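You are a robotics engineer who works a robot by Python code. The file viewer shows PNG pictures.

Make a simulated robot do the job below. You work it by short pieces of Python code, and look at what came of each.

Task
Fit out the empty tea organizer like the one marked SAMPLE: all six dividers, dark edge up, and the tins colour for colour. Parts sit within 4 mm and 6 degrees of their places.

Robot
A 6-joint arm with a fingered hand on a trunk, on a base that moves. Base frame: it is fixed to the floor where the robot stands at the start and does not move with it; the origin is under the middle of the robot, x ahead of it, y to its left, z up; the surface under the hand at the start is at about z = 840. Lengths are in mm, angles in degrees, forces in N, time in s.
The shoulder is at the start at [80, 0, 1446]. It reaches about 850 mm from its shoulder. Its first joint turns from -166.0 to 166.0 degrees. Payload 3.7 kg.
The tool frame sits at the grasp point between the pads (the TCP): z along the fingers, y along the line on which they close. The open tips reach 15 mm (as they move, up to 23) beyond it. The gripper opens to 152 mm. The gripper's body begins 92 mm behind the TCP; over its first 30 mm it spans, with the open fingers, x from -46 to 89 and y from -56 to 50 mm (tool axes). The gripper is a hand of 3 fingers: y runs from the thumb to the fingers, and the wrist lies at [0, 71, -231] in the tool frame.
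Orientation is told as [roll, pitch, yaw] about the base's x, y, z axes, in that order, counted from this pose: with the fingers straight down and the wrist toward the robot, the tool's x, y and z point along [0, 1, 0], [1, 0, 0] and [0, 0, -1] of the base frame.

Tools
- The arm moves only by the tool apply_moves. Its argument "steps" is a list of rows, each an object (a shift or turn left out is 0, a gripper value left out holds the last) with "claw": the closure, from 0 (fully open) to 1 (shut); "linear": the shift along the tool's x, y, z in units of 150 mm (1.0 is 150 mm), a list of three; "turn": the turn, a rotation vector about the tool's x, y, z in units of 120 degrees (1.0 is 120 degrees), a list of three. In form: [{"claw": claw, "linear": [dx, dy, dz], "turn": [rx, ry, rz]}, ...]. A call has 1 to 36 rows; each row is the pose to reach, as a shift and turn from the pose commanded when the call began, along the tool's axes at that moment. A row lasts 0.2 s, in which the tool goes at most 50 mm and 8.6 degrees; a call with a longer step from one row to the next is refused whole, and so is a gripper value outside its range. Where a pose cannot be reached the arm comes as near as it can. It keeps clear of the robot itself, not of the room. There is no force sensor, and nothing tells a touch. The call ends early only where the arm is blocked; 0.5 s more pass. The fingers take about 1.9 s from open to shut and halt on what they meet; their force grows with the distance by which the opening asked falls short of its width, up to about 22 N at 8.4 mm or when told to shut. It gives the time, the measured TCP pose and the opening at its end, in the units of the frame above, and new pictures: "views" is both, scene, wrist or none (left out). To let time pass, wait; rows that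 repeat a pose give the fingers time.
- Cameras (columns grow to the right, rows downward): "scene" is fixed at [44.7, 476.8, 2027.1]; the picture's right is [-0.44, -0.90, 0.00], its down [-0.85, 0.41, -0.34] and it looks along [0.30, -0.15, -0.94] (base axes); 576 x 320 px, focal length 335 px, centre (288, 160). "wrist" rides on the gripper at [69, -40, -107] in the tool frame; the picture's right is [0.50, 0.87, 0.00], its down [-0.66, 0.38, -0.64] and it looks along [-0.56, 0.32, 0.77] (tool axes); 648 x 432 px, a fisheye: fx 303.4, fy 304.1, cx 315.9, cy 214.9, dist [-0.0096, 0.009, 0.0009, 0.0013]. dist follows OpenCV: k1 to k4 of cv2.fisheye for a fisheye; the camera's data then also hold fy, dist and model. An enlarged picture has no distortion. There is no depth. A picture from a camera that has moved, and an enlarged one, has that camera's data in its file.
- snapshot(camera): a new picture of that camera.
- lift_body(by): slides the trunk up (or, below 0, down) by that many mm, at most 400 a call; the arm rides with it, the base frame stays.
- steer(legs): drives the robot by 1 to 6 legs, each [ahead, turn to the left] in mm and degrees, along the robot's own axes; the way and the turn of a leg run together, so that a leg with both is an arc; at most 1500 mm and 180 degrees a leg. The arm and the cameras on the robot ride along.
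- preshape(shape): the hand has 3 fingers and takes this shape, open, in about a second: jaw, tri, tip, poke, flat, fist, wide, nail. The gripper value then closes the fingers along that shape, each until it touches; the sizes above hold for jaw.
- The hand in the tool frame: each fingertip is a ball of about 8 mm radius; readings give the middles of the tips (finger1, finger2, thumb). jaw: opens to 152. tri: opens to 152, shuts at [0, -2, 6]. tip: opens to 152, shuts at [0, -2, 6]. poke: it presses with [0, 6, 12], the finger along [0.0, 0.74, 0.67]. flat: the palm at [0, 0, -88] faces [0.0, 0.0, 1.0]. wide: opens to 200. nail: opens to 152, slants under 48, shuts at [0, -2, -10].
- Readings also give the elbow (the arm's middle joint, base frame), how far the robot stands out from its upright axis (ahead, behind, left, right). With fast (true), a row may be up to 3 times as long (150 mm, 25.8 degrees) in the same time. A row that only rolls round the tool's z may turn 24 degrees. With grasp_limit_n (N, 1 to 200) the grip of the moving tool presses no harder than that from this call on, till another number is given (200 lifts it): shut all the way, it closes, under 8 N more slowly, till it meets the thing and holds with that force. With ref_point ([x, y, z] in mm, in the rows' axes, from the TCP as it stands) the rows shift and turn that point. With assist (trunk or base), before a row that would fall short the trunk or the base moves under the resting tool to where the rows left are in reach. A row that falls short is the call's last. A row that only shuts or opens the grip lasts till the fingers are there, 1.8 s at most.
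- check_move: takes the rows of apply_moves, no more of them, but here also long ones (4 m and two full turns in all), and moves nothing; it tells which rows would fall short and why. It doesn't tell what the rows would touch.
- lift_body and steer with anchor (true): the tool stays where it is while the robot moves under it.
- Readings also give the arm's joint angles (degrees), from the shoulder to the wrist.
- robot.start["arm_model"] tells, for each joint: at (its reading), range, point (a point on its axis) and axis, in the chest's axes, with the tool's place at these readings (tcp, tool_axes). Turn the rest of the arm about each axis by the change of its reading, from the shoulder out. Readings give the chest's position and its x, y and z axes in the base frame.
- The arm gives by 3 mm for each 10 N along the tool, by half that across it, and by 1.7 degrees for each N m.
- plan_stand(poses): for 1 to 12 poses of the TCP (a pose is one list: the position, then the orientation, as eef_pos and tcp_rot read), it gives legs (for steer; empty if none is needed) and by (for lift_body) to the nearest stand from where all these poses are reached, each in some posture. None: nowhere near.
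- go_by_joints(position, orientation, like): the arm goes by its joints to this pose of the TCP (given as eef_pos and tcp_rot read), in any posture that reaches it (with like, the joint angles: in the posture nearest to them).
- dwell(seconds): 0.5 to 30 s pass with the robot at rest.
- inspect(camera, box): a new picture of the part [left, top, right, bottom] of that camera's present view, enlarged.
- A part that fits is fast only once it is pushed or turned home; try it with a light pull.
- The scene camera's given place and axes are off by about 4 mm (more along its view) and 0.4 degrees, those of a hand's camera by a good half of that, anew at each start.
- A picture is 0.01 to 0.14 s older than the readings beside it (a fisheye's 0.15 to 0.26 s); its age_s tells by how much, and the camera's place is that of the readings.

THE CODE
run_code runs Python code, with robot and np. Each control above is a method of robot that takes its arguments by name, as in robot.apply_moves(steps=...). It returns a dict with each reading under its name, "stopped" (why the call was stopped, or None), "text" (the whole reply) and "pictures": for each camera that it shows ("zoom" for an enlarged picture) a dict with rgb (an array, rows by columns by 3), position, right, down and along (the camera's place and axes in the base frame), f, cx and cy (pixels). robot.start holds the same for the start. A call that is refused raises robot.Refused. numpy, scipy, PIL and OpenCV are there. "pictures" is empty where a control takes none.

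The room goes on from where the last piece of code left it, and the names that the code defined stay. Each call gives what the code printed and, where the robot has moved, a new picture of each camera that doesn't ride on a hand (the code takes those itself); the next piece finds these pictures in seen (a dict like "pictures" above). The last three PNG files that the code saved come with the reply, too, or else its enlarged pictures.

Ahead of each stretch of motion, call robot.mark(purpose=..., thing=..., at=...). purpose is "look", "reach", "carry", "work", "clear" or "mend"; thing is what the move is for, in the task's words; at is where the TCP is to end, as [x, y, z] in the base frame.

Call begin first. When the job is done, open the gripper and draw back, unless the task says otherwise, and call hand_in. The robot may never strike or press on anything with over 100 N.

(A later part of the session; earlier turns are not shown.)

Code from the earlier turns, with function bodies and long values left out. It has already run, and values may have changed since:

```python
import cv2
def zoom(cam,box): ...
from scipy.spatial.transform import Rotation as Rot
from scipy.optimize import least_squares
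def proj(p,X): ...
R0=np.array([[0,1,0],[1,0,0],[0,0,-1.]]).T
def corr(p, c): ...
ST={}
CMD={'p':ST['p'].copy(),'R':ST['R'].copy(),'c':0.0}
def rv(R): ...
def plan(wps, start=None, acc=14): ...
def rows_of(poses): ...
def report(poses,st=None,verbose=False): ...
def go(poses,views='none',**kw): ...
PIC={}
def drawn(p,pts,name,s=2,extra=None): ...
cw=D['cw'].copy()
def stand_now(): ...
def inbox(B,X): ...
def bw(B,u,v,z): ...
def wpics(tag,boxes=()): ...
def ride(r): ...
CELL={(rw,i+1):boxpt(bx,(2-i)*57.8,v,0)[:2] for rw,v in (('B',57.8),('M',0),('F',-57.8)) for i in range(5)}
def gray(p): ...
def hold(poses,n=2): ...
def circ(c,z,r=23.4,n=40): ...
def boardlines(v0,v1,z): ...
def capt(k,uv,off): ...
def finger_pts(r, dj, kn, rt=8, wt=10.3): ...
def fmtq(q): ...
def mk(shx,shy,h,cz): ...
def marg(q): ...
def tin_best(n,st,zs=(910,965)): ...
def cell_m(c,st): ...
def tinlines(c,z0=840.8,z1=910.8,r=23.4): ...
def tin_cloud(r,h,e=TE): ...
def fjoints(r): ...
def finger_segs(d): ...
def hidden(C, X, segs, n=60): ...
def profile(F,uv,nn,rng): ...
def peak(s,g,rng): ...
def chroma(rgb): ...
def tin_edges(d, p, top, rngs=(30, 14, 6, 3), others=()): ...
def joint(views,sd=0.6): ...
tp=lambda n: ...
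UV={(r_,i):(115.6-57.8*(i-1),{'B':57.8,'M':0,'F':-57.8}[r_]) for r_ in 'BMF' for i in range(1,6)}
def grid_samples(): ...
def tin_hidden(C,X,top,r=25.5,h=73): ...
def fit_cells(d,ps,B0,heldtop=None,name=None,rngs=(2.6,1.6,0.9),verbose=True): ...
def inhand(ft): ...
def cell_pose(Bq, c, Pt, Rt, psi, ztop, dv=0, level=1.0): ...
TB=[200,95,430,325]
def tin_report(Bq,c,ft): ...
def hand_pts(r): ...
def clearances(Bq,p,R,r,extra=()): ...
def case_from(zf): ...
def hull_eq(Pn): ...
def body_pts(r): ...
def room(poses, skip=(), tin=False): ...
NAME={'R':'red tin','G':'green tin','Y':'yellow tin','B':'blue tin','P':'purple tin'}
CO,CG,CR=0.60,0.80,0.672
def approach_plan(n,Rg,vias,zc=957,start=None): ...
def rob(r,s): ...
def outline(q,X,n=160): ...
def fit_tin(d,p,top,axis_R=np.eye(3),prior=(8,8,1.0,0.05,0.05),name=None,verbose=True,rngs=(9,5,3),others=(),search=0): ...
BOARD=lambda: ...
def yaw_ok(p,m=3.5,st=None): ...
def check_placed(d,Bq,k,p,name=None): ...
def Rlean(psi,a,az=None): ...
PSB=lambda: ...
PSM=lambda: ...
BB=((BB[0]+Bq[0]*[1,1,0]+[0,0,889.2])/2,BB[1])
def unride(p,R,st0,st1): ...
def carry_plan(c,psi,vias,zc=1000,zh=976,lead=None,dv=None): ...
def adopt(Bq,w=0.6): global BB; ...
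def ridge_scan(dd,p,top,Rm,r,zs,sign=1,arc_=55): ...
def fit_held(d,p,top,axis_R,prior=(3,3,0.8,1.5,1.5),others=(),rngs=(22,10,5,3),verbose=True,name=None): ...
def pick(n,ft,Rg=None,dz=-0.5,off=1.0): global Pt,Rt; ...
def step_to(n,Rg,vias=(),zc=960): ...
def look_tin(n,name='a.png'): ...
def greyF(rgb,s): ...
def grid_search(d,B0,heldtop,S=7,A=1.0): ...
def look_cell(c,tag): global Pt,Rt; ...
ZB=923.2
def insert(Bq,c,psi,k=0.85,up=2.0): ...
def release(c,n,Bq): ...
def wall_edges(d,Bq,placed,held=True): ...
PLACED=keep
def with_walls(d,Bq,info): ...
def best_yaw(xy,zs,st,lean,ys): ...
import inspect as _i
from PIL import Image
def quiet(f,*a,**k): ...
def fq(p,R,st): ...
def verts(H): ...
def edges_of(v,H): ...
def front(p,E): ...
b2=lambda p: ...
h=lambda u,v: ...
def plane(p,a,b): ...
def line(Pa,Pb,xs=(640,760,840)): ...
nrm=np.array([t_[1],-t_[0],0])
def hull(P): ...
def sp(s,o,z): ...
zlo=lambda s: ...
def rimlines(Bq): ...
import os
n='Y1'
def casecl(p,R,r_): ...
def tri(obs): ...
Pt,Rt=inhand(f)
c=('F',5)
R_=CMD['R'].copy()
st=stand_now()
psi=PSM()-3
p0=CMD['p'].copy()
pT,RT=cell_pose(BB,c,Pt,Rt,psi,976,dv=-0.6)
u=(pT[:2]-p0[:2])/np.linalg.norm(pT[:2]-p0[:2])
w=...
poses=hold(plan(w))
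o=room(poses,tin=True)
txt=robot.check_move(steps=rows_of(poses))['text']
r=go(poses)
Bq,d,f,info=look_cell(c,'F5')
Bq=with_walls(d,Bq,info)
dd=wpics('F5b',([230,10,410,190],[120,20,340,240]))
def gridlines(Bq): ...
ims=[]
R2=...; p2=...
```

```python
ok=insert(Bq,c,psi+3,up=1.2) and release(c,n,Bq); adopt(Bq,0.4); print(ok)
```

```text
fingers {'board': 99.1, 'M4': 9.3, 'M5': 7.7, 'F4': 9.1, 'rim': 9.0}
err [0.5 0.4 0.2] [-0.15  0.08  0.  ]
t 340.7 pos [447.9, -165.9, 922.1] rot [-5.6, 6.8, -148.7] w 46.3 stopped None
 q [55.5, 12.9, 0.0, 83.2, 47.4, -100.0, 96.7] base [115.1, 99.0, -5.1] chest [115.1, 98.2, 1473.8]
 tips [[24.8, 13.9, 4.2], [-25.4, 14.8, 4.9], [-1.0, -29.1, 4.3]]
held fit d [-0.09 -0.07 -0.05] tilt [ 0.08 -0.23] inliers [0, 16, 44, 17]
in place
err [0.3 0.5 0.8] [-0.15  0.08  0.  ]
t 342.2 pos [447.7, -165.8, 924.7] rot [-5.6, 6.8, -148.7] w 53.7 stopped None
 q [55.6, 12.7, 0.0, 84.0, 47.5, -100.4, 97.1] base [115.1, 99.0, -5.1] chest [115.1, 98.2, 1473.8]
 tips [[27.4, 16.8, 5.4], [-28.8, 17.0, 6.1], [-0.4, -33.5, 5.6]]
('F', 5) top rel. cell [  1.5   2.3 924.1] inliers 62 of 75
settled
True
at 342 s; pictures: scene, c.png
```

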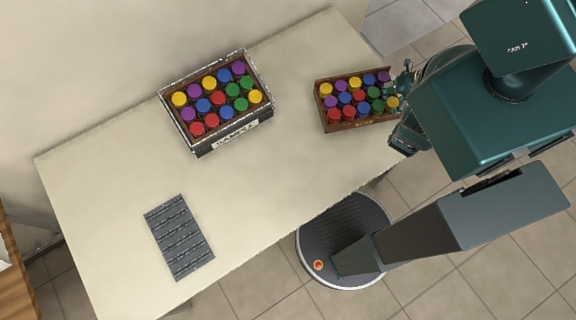

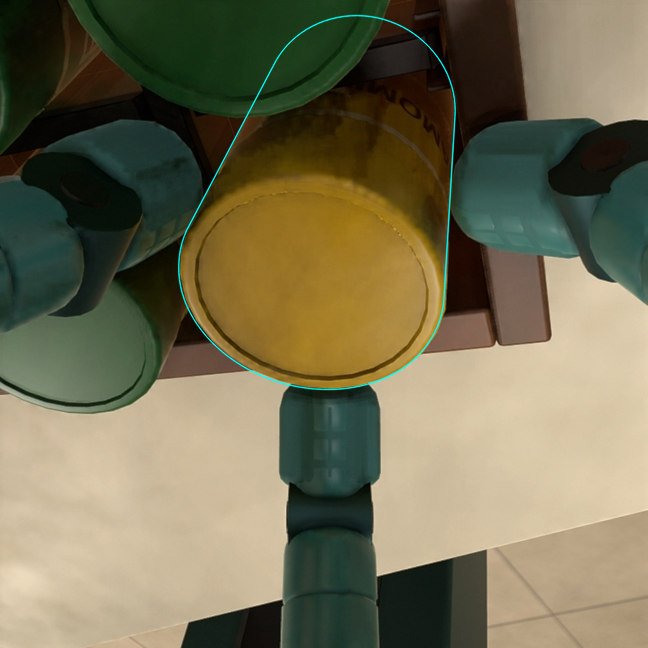

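```python
p0=CMD['p'].copy(); pe=np.array([440,-170,1050.])
poses=hold(plan([dict(p=[*p0[:2],950],v=14,r=4),dict(p=[p0[0]-2,p0[1]-1,975],c=0.55,v=20,r=8),dict(p=pe,R=Rlean(-149,8),c=0.1,v=20)]),2)
report(poses,verbose=True); o=room(poses[1:]); txt=robot.check_move(steps=rows_of(poses))['text']; print(txt)
assert txt.startswith('every row') and min(o.values())>3.5
robot.mark(purpose='clear',thing=NAME['Y'],at=pe.tolist())
r=go(poses)
dF=wpics('final',([120,0,380,220],[60,20,280,240],[200,0,400,200]))
Image.fromarray(dF['full']['rgb']).resize((1296,864),Image.LANCZOS).save('z1.png')
```

```text
[ 447. -166.  934.] [  -6.    7. -149.] 0.64 [  56.   13.   86.   48. -102.   98.]
[ 447. -166.  947.] [  -6.    7. -149.] 0.63 [  56.   13.   88.   48. -104.  101.]
[ 446. -167.  966.] [  -6.    7. -149.] 0.58 [  56.   13.   92.   49. -106.  103.]
[ 445. -168.  985.] [  -4.    7. -149.] 0.49 [  56.   13.   97.   50. -108.  106.]
[ 443. -168. 1004.] [  -1.    6. -149.] 0.38 [  56.   12.  104.   49. -110.  108.]
[ 442. -169. 1022.] [   2.    5. -149.] 0.27 [  56.   11.  109.   49. -111.  109.]
[ 441. -170. 1041.] [   5.    4. -149.] 0.16 [  56.   10.  115.   49. -112.  110.]
[ 440. -170. 1050.] [   7.    4. -149.] 0.1 [  56.   10.  117.   49. -112.  111.]
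[ 440. -170. 1050.] [   7.    4. -149.] 0.1 [  56.   10.  117.   49. -112.  111.]
[ 440. -170. 1050.] [   7.    4. -149.] 0.1 [  56.   10.  117.   49. -112.  111.]
rows 10 joint margins [108.  76.  30. 114.   3.  61.] max step 6.3
clear {'M5cell': 20.6, 'F4cell': 20.8, 'F5cell': 10.5}
every row is in reach
fingertips at the last pose, as now bent (base frame): [[441.0, -203.0, 1047.0], [412.0, -155.0, 1040.0], [470.0, -153.0, 1048.0]]
err [0.2 0.3 0.4] [0.12 0.06 0.07]
t 344.7 pos [440.2, -169.7, 1050.4] rot [6.8, 4.0, -148.7] w 134.2 stopped None
 q [55.6, 9.8, 0.0, 117.4, 49.1, -112.4, 111.4] base [115.1, 99.0, -5.1] chest [115.0, 98.2, 1473.8]
 tips [[66.9, 38.1, 5.9], [-65.6, 38.0, 5.8], [0.3, -77.3, 5.7]]
at 345 s; pictures: scene, z1.png
```

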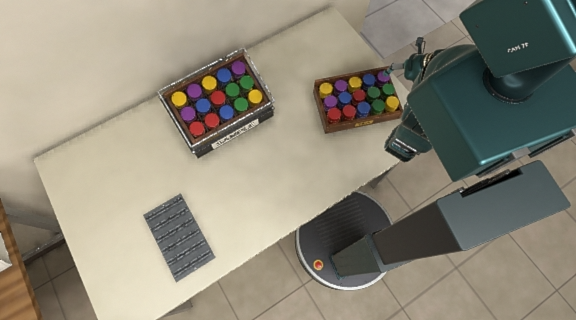

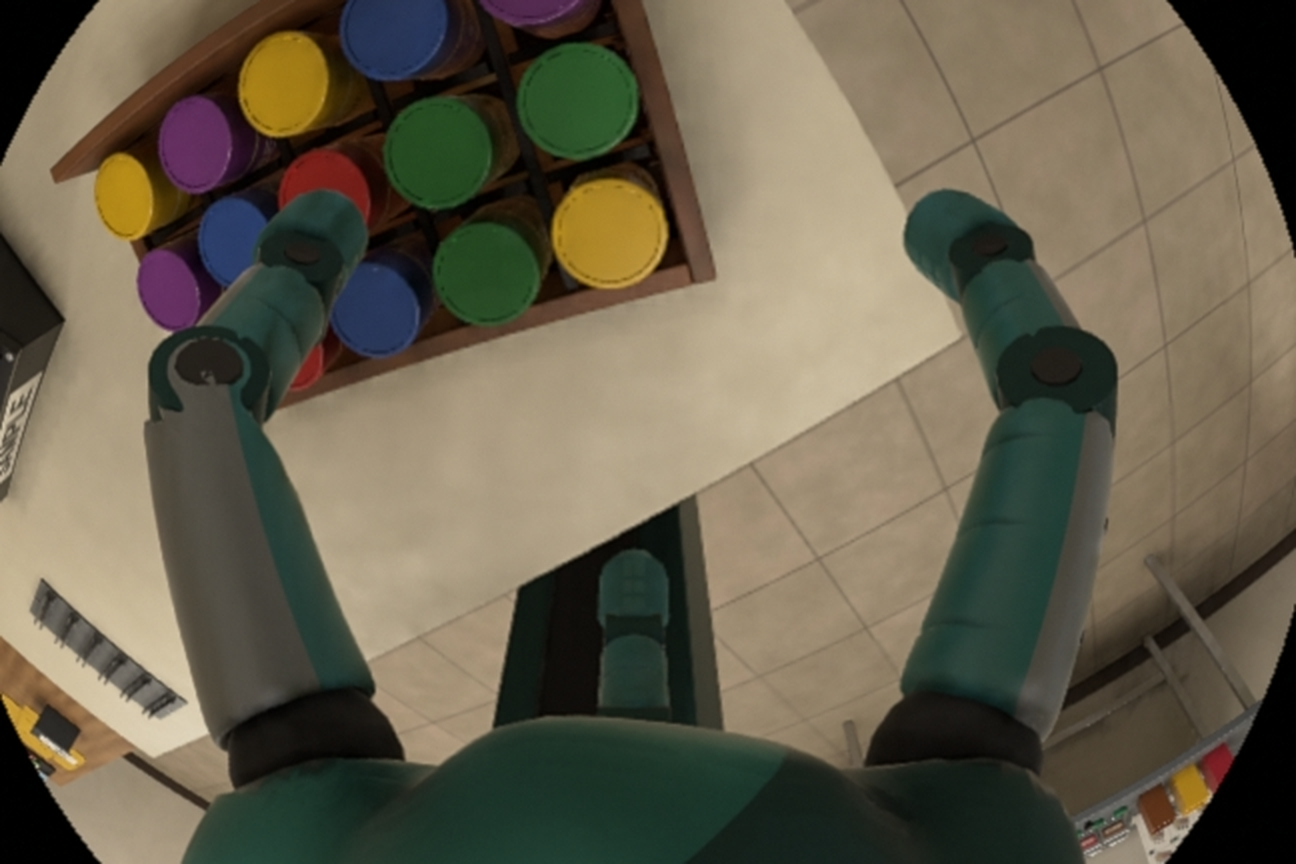

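```python
zs=zoom('scene',[150,40,282,160]); zb=zoom('scene',[305,50,413,148])
print(type(zs), zs['rgb'].shape, zb['rgb'].shape)
a_=Image.fromarray(zs['rgb']).resize((660,600),Image.LANCZOS); b_=Image.fromarray(zb['rgb']).resize((660,600),Image.LANCZOS)
Image.fromarray(np.hstack([np.array(a_),np.array(b_)])).save('z1.png')
ims=[]
for p_ in dF['z'][1:]:
    q_=dict(corr(p_,cw)); q_['rgb']=np.clip(p_['rgb'].astype(float)*1.6,0,255).astype(np.uint8); drawn(q_,front(q_,gridlines(BB)+[circ(CELL[k],ZB,23.3) for k in CELL]),'t.png',s=1); ims.append(np.array(Image.open('t.png')))
os.remove('t.png'); Image.fromarray(np.hstack(ims)).save('z2.png')
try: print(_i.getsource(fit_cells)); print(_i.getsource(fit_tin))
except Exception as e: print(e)
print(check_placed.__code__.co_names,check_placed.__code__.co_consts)
```

```text
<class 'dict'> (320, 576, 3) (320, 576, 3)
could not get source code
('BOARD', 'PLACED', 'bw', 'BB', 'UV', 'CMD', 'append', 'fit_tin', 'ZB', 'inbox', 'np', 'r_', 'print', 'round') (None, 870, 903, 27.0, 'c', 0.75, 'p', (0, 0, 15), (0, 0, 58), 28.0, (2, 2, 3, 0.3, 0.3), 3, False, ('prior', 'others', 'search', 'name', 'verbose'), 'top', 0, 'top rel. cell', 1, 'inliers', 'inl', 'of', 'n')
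at 345 s; pictures: z1.png, z2.png
```

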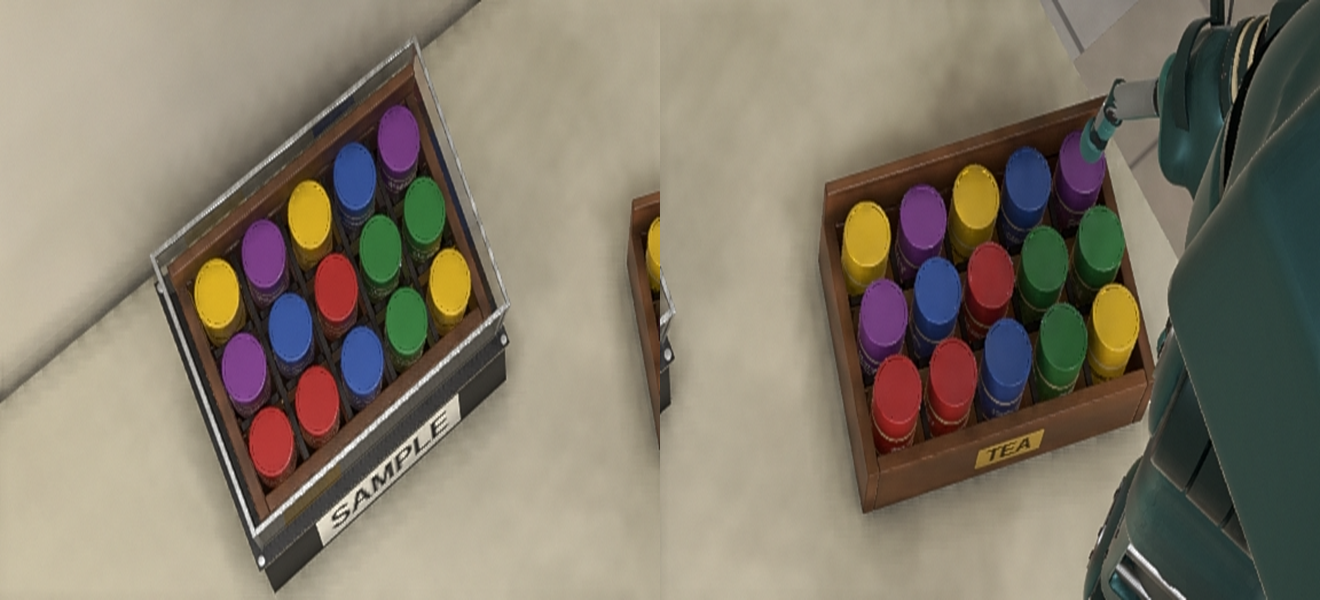

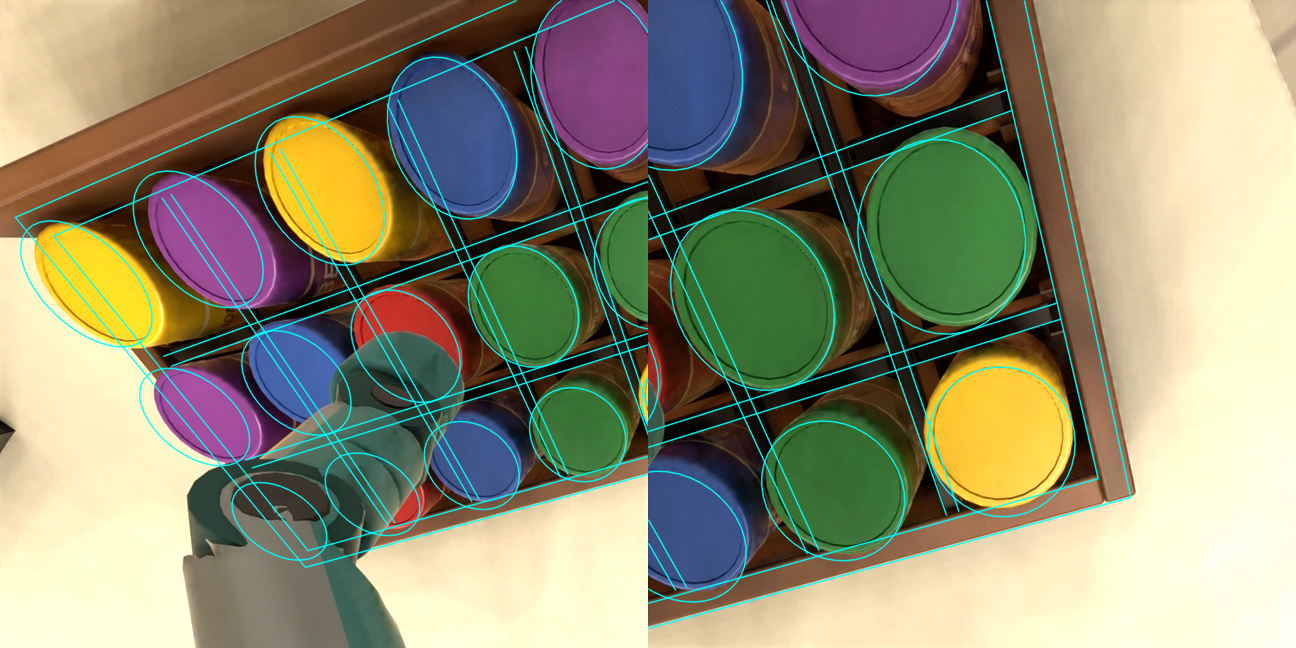

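```python
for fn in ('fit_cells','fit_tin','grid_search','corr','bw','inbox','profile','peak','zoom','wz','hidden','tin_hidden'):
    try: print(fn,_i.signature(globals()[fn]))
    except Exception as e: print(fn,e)
print(UV); print([k for k in PIC.keys()])
dL=wpics('finalL',([30,50,150,170],[100,0,220,120],[160,0,280,120],[70,110,190,230]))
ims=[]
for p_ in dL['z']:
    q_=dict(corr(p_,cw)); q_['rgb']=np.clip(p_['rgb'].astype(float)*1.7,0,255).astype(np.uint8); drawn(q_,front(q_,gridlines(BB)+[circ(CELL[k],ZB-0.3,20.2) for k in CELL]),'t.png',s=1); ims.append(np.array(Image.open('t.png')))
os.remove('t.png'); Image.fromarray(np.vstack([np.hstack(ims[:2]),np.hstack(ims[2:])])).save('z2.png')
```

```text
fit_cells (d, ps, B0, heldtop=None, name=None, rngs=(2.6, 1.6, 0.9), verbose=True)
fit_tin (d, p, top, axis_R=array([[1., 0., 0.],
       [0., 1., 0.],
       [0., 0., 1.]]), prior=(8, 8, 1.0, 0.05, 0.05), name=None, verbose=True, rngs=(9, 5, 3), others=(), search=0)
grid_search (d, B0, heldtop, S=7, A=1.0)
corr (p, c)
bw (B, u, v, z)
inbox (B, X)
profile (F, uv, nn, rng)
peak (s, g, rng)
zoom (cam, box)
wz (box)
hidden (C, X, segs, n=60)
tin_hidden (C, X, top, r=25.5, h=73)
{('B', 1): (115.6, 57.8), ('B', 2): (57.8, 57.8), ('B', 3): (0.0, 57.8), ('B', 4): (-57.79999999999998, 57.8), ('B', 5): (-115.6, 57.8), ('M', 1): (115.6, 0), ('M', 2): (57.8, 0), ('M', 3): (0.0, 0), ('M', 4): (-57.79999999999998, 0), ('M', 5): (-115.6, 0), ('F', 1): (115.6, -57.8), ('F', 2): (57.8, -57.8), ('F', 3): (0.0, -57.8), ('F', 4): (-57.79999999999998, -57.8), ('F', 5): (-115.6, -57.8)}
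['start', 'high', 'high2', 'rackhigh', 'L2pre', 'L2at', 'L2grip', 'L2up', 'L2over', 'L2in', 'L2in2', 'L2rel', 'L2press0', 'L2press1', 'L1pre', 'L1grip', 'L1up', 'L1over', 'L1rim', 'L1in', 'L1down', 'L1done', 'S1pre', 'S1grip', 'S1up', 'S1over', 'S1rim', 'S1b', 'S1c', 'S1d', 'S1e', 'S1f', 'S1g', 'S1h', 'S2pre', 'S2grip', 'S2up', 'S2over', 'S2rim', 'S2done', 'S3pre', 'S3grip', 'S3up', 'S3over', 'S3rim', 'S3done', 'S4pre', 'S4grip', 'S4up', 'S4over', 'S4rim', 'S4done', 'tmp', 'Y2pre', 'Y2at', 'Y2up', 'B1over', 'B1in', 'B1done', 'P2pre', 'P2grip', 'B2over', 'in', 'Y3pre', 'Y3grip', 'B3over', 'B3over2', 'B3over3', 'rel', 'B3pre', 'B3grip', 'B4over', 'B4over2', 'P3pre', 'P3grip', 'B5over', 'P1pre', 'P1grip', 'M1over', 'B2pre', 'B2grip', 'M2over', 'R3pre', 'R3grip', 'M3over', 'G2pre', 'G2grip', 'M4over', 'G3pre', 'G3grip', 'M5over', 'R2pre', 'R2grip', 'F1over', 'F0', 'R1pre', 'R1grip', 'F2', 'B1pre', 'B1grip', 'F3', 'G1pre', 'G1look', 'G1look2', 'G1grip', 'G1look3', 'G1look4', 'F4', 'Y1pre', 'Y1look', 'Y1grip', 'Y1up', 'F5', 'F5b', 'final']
at 345 s; pictures: z2.png
```

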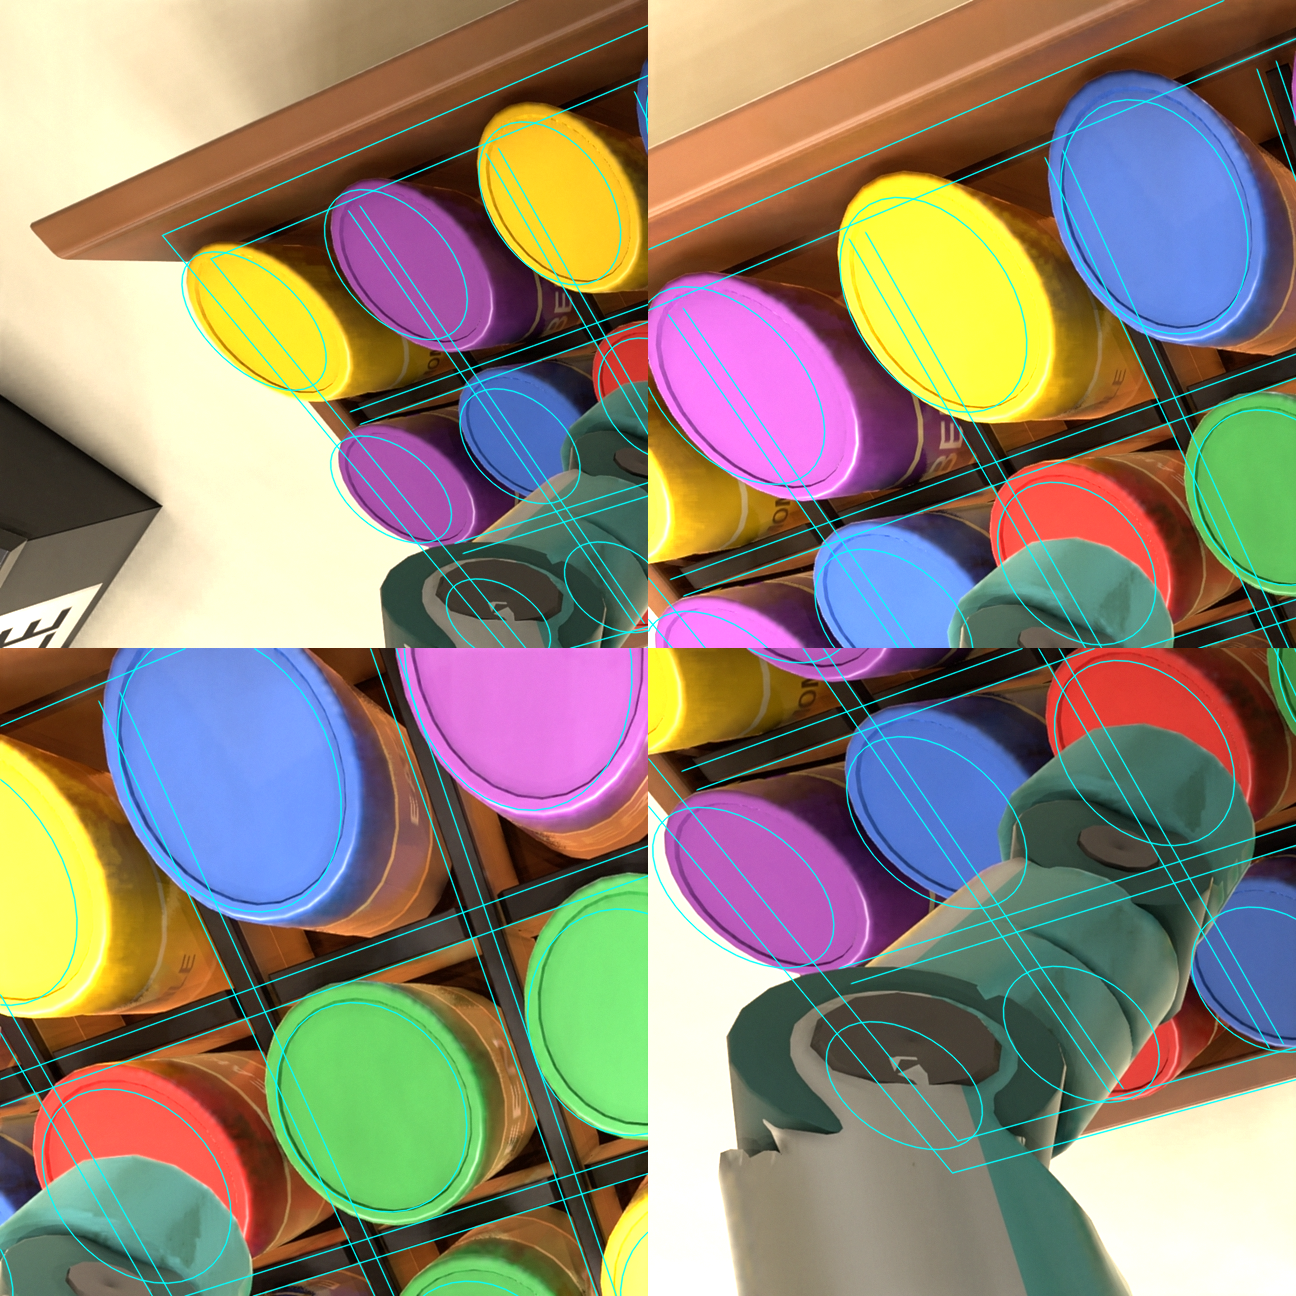

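```python
dR=wpics('finalR',([230,0,350,120],[240,60,370,190],[150,80,280,210]))
PS=dL['z']+dR['z']+dF['z'][1:]
Bf,Go,info=fit_cells(dF,PS,BB,None,name='b.png',rngs=(3.0,2.0,1.2,0.9)); print(Bf[0].round(1),(Bf[0]-BB[0]).round(1),rv(Bf[1]@BB[1].T).round(2),info)
os.remove('b.png')
def lid_fit(ps,top0,cal,d=None,zfix=None,rngs=(16,8,4,2.5),arc=(-180,180)):
    x=np.zeros(3); a=np.radians(np.linspace(*arc,90,endpoint=False)); L=np.c_[20.2*np.cos(a),20.2*np.sin(a),-0.3+0*a]
    for rng in rngs:
        M=[]
        for p in ps:
            q=corr(p,cal); X=top0+x+L
            if ((X-q['position'])@q['along']).min()<20: continue
            u0=proj(q,X); H_,W_=p['rgb'].shape[:2]; t=np.roll(u0,-1,0)-np.roll(u0,1,0); sc=np.linalg.norm(t,axis=1).mean()/(2*20.2*2*np.pi/90); t/=np.linalg.norm(t,axis=1)[:,None]; nn=np.stack([t[:,1],-t[:,0]],1)
            ok=(u0.min(1)>20)&(u0[:,0]<W_-20)&(u0[:,1]<H_-20)
            if d is not None: ok&=~hidden(q['position'],X,finger_segs(d))
            if ok.sum()<15: continue
            F=np.log(cv2.GaussianBlur(p['rgb'].astype(np.float32),(0,0),0.8).sum(2)+15); rg=rng*sc/4
            s=np.arange(-rg-3,rg+3.01,0.5); uv=u0[:,None]+s[None,:,None]*nn[:,None]
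            v=-cv2.remap(F,uv[...,0].astype(np.float32),uv[...,1].astype(np.float32),cv2.INTER_LINEAR,borderMode=cv2.BORDER_REPLICATE)
            g=np.minimum(v[:,6:-6]-v[:,:-12],v[:,6:-6]-v[:,12:]); off,st_=peak(s[6:-6],g,rg); ok&=st_>0.05
            if ok.sum()>5: M.append((q,L[ok],(u0+off[:,None]*nn)[ok],nn[ok],sc))
        if not M: return None,0
        res=lambda y: np.concatenate([((proj(q,top0+y+L_)-tg)*nn).sum(1)/sc for q,L_,tg,nn,sc in M])
        x=least_squares(lambda y: np.r_[res(y),(y[2])*(30 if zfix else 0.1)],x,loss='cauchy',f_scale=max(0.15,rng/12)).x
    return top0+x,int((np.abs(res(x))<0.3).sum())
for k in CELL:
    best=None
    for du,dv in ((0,0),(-2.5,0),(-2.5,2),(0,2),(2,0)):
        t,m=lid_fit(PS,bw(Bf,UV[k][0]+du,UV[k][1]+dv,ZB+Bf[0][2]-889.2),cw,dF,rngs=(8,4,2.5))
        if t is not None and (best is None or m>best[1]): best=(t,m)
    if best: 
        b=inbox(Bf,best[0])[0]; t2,m2=lid_fit(PS,bw(Bf,b[0],b[1],ZB+Bf[0][2]-889.2),cw,dF,zfix=True,rngs=(8,4,2.5)); b2_=inbox(Bf,t2)[0]
        print(k,PLACED[k],'free z: du,dv,z',(b-[*UV[k],0]).round(1),best[1],' fixed z:',(b2_-[*UV[k],0]).round(1),m2)
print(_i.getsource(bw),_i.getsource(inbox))
```

```text
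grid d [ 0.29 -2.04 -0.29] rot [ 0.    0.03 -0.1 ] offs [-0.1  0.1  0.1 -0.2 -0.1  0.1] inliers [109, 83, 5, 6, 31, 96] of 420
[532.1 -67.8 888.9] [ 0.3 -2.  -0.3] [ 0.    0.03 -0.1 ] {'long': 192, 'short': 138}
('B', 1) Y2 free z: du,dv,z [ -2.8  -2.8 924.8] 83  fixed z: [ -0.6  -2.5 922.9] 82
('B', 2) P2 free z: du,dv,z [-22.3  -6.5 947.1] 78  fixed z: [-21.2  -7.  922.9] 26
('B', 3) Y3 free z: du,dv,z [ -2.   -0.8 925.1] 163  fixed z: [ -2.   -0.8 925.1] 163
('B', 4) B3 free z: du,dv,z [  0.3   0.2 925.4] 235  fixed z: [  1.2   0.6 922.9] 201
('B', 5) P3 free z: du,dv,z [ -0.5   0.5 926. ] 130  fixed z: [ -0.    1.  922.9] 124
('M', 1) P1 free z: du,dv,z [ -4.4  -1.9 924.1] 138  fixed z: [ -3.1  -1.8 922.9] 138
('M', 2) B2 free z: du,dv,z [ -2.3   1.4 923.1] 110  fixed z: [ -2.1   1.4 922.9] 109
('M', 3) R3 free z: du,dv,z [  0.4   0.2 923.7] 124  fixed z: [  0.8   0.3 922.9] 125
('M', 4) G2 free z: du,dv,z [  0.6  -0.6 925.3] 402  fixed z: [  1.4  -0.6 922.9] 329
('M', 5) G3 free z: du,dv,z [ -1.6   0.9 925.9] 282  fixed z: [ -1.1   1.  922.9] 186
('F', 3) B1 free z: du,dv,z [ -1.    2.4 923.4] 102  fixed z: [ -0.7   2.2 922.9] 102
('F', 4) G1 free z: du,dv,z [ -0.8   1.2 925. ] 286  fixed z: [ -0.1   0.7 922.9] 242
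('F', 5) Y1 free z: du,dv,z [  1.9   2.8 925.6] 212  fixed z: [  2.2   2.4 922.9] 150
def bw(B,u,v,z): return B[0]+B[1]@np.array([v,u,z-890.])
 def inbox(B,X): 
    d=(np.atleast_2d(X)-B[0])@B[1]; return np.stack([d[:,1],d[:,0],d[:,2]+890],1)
at 345 s; pictures: 853_zoom.png, 854_zoom.png, 855_zoom.png
```

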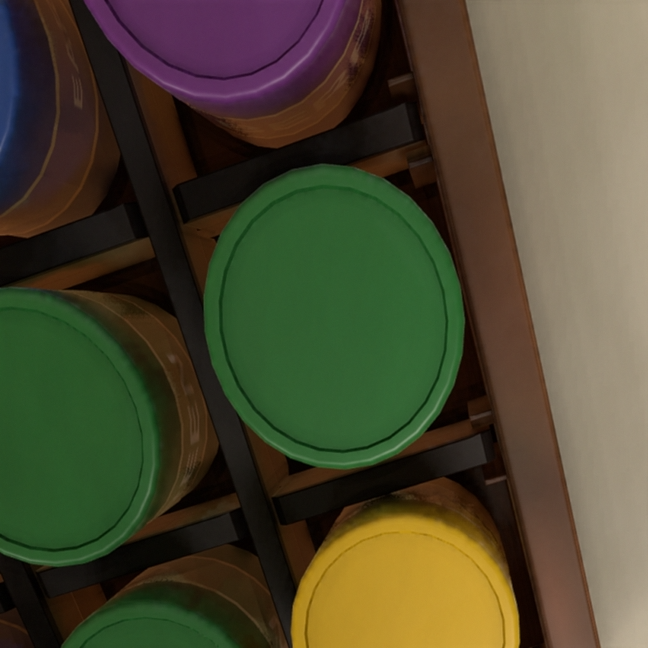

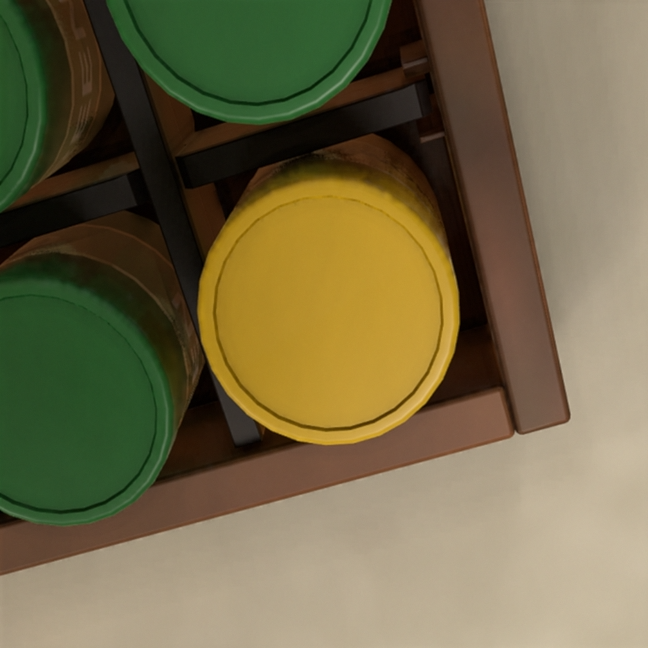

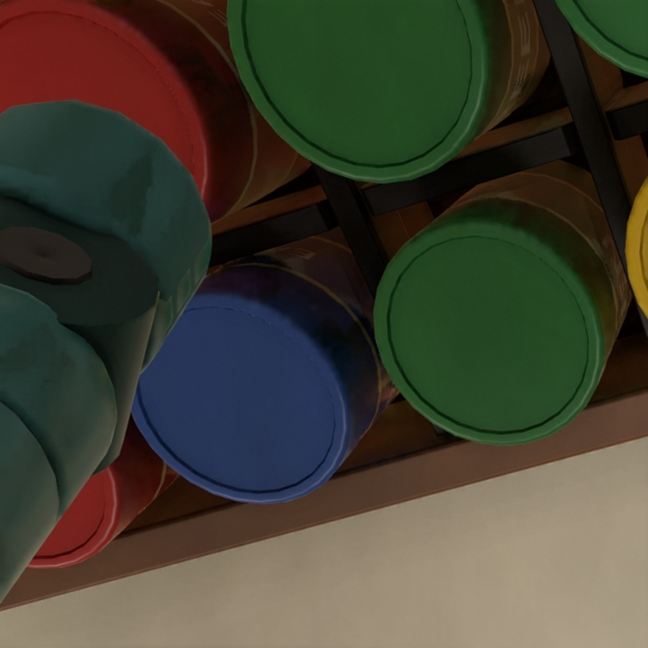

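```python
def measure(ps,Bx,keys,cal,d,zt=ZB):
    out={}
    for k in keys:
        best=None
        for du,dv in ((0,0),(-2,0),(-2,2),(0,2),(2,0),(-2,-2),(0,-2),(2,2),(2,-2)):
            t0=bw(Bx,UV[k][0]+du,UV[k][1]+dv,zt); t,m=lid_fit(ps,t0,cal,d,zfix=True,rngs=(6,4,2.5))
            if t is not None and np.linalg.norm((inbox(Bx,t)[0][:2]-UV[k]))<7 and (best is None or m>best[1]): best=(t,m)
        if best and best[1]>35:
            tf,mf=lid_fit(ps,best[0],cal,d,rngs=(3,2.5,2))
            out[k]=((inbox(Bx,best[0])[0][:2]-UV[k]).round(1).tolist(),best[1],None if tf is None else (inbox(Bx,tf)[0]-[*UV[k],0]).round(1).tolist(),mf)
    return out
PL_ALL=dict(PLACED)
for tag,excl in (('F1over',['F1','F2','F3','F4','F5']),('F2',['F2','F3','F4','F5']),('F3',['F3','F4','F5']),('M2over',['M2','M3','M4','M5','F1','F2','F3','F4','F5']),('M3over',['M3','M4','M5','F1','F2','F3','F4','F5'])):
    dq=PIC[tag]; PLACED.clear(); PLACED.update({k:v for k,v in PL_ALL.items() if k[0]+str(k[1]) not in excl})
    try:
        top=dq['p']+[0,0,2]; Bs=quiet(grid_search,dq,BB,top); Bx,Go,inf=quiet(fit_cells,dq,dq['z'],Bs,top,rngs=(2.0,1.4,0.9))
        print(tag,inf,(Bx[0]-BB[0]).round(1))
        for k,v in measure(dq['z'],Bx,[k for k in PLACED if k[1]<=3],cw,dq,zt=ZB+0.8).items(): print('   ',k,v)
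    finally:
        PLACED.clear(); PLACED.update(PL_ALL)
print('final'); 
for k,v in measure(PS,Bf,list(CELL),cw,dF,zt=ZB+0.8).items(): print('   ',k,v)
```

```text
F1over {'long': 26, 'short': 70} [-0.6  1.3  0. ]
    ('M', 1) ([-1.3, -1.6], 78, [-1.4, -1.6, 924.2], 77)
    ('M', 2) ([-0.2, 1.5], 65, [-0.2, 1.6, 924.4], 65)
    ('M', 3) ([3.0, 0.3], 41, [3.0, 0.4, 924.2], 41)
F2 {'long': 47, 'short': 90} [-0.5  0.3 -0.4]
    ('B', 1) ([-0.5, -3.0], 43, [-0.2, -2.9, 923.5], 44)
    ('M', 1) ([-2.8, -1.9], 93, [-2.6, -2.0, 923.6], 93)
    ('M', 2) ([-1.5, 1.2], 62, [-1.5, 1.2, 923.6], 63)
    ('M', 3) ([2.0, 0.2], 82, [1.9, 0.2, 923.7], 82)
F3 {'long': 42, 'short': 76} [ 1.4  0.7 -0. ]
    ('B', 1) ([-1.3, -2.9], 42, [-0.6, -2.7, 923.3], 42)
    ('M', 1) ([-3.6, -1.7], 57, [-3.1, -1.8, 923.4], 56)
    ('M', 2) ([-2.1, 1.4], 72, [-1.9, 1.4, 923.7], 72)
    ('M', 3) ([1.3, 0.2], 67, [1.3, 0.2, 923.9], 67)
M2over {'long': 65, 'short': 109} [0.4 0.9 0.7]
    ('B', 1) ([0.2, -1.3], 66, [0.1, -1.2, 924.2], 66)
    ('B', 2) ([-0.5, -1.4], 74, [-0.6, -1.3, 924.2], 73)
    ('B', 3) ([0.7, 0.8], 66, [0.8, 0.9, 924.4], 66)
M3over {'long': 37, 'short': 93} [-0.5  2.3  0.4]
    ('B', 1) ([-0.6, -1.6], 55, [-0.5, -1.6, 923.9], 55)
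    ('B', 2) ([-1.1, -1.5], 67, [-1.2, -1.5, 924.1], 67)
    ('B', 3) ([0.1, 0.7], 50, [-0.1, 0.8, 924.7], 50)
final
    ('B', 1) ([-1.9, -2.7], 83, [-2.8, -2.8, 924.8], 83)
    ('B', 2) ([-2.5, -2.7], 127, [-3.5, -2.9, 925.1], 129)
    ('B', 3) ([-1.3, -0.6], 160, [-2.0, -0.8, 925.1], 162)
    ('B', 4) ([0.8, 0.5], 233, [0.3, 0.2, 925.4], 235)
    ('B', 5) ([-0.2, 0.8], 128, [-0.5, 0.5, 926.0], 130)
    ('M', 1) ([-4.3, -1.9], 139, [-4.4, -1.9, 924.1], 138)
    ('M', 2) ([-3.0, 1.3], 109, [-2.7, 1.3, 923.6], 110)
    ('M', 3) ([0.2, 0.2], 121, [0.5, 0.2, 923.5], 122)
    ('M', 4) ([0.6, -0.6], 402, [0.6, -0.6, 925.4], 402)
    ('M', 5) ([-1.4, 0.9], 275, [-1.6, 0.9, 925.9], 282)
    ('F', 3) ([-1.3, 2.6], 100, [-1.1, 2.4, 923.5], 101)
    ('F', 4) ([-0.4, 1.0], 284, [-0.8, 1.2, 925.1], 286)
    ('F', 5) ([2.1, 2.5], 206, [1.9, 2.8, 925.6], 211)
at 345 s; pictures: none, as the robot has not moved
```

```python
s0=robot.start['pictures']['scene']['rgb']; s1=robot.snapshot(camera='scene')['pictures']['scene']['rgb']
up=lambda a: np.array(Image.fromarray(a[:, :460]).resize((920,640),Image.LANCZOS))
Image.fromarray(np.vstack([up(s0),up(s1)])).save('z1.png')
zb=zoom('scene',[305,60,413,140]); Image.fromarray(zb['rgb']).resize((1152,640),Image.LANCZOS).save('z2.png')
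print(ST['r']['eef_pos'],ST['r']['gripper_width'])
```

```text
[440.2, -169.7, 1050.4] 134.2
at 345 s; pictures: z1.png, z2.png
```

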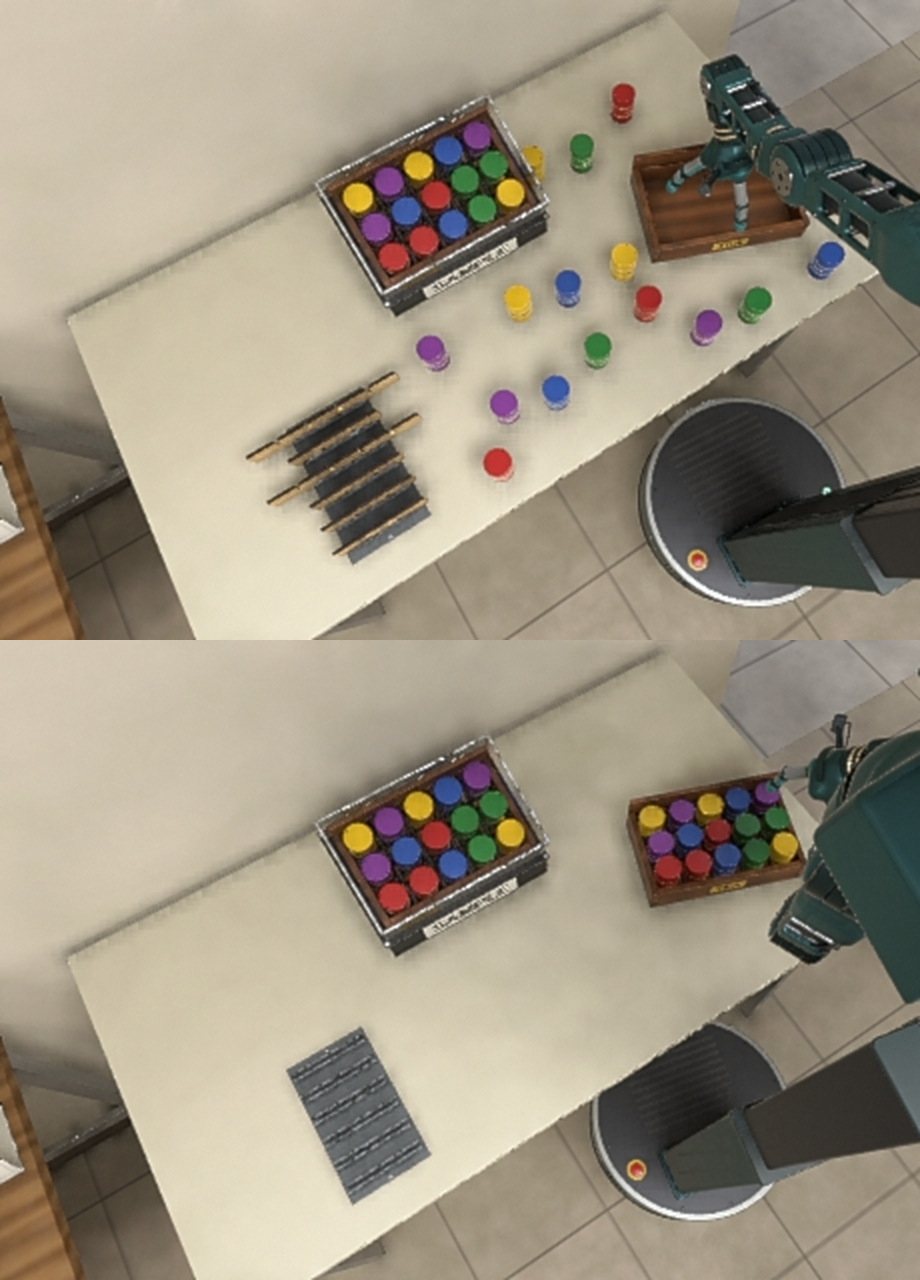

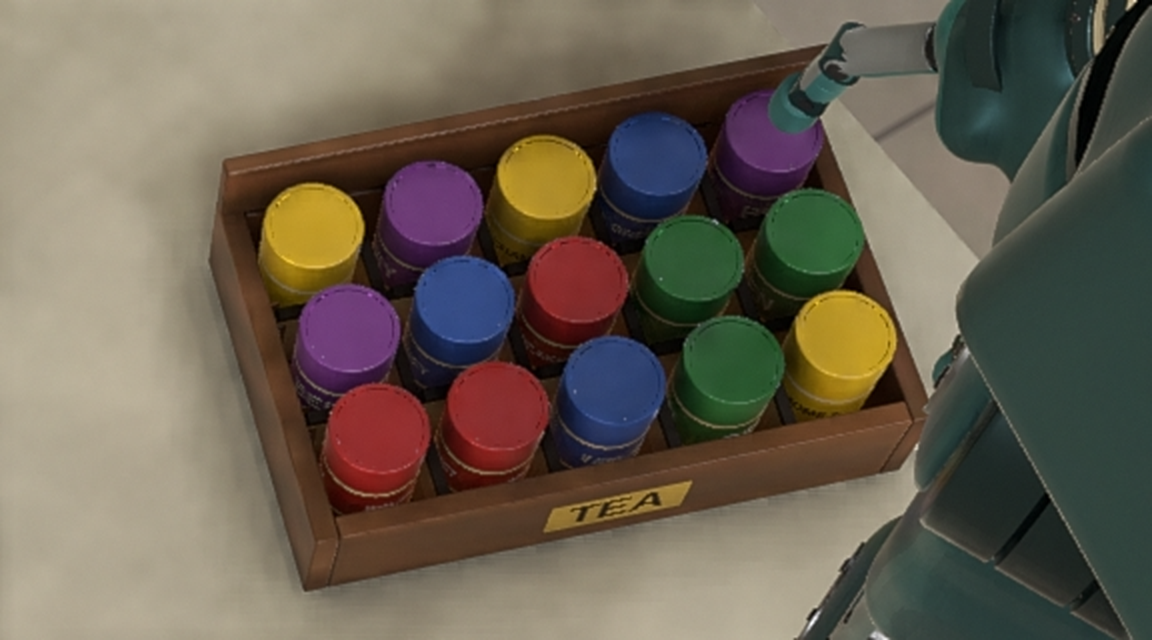

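Request:
hand_in()

```text
Handed in.
```

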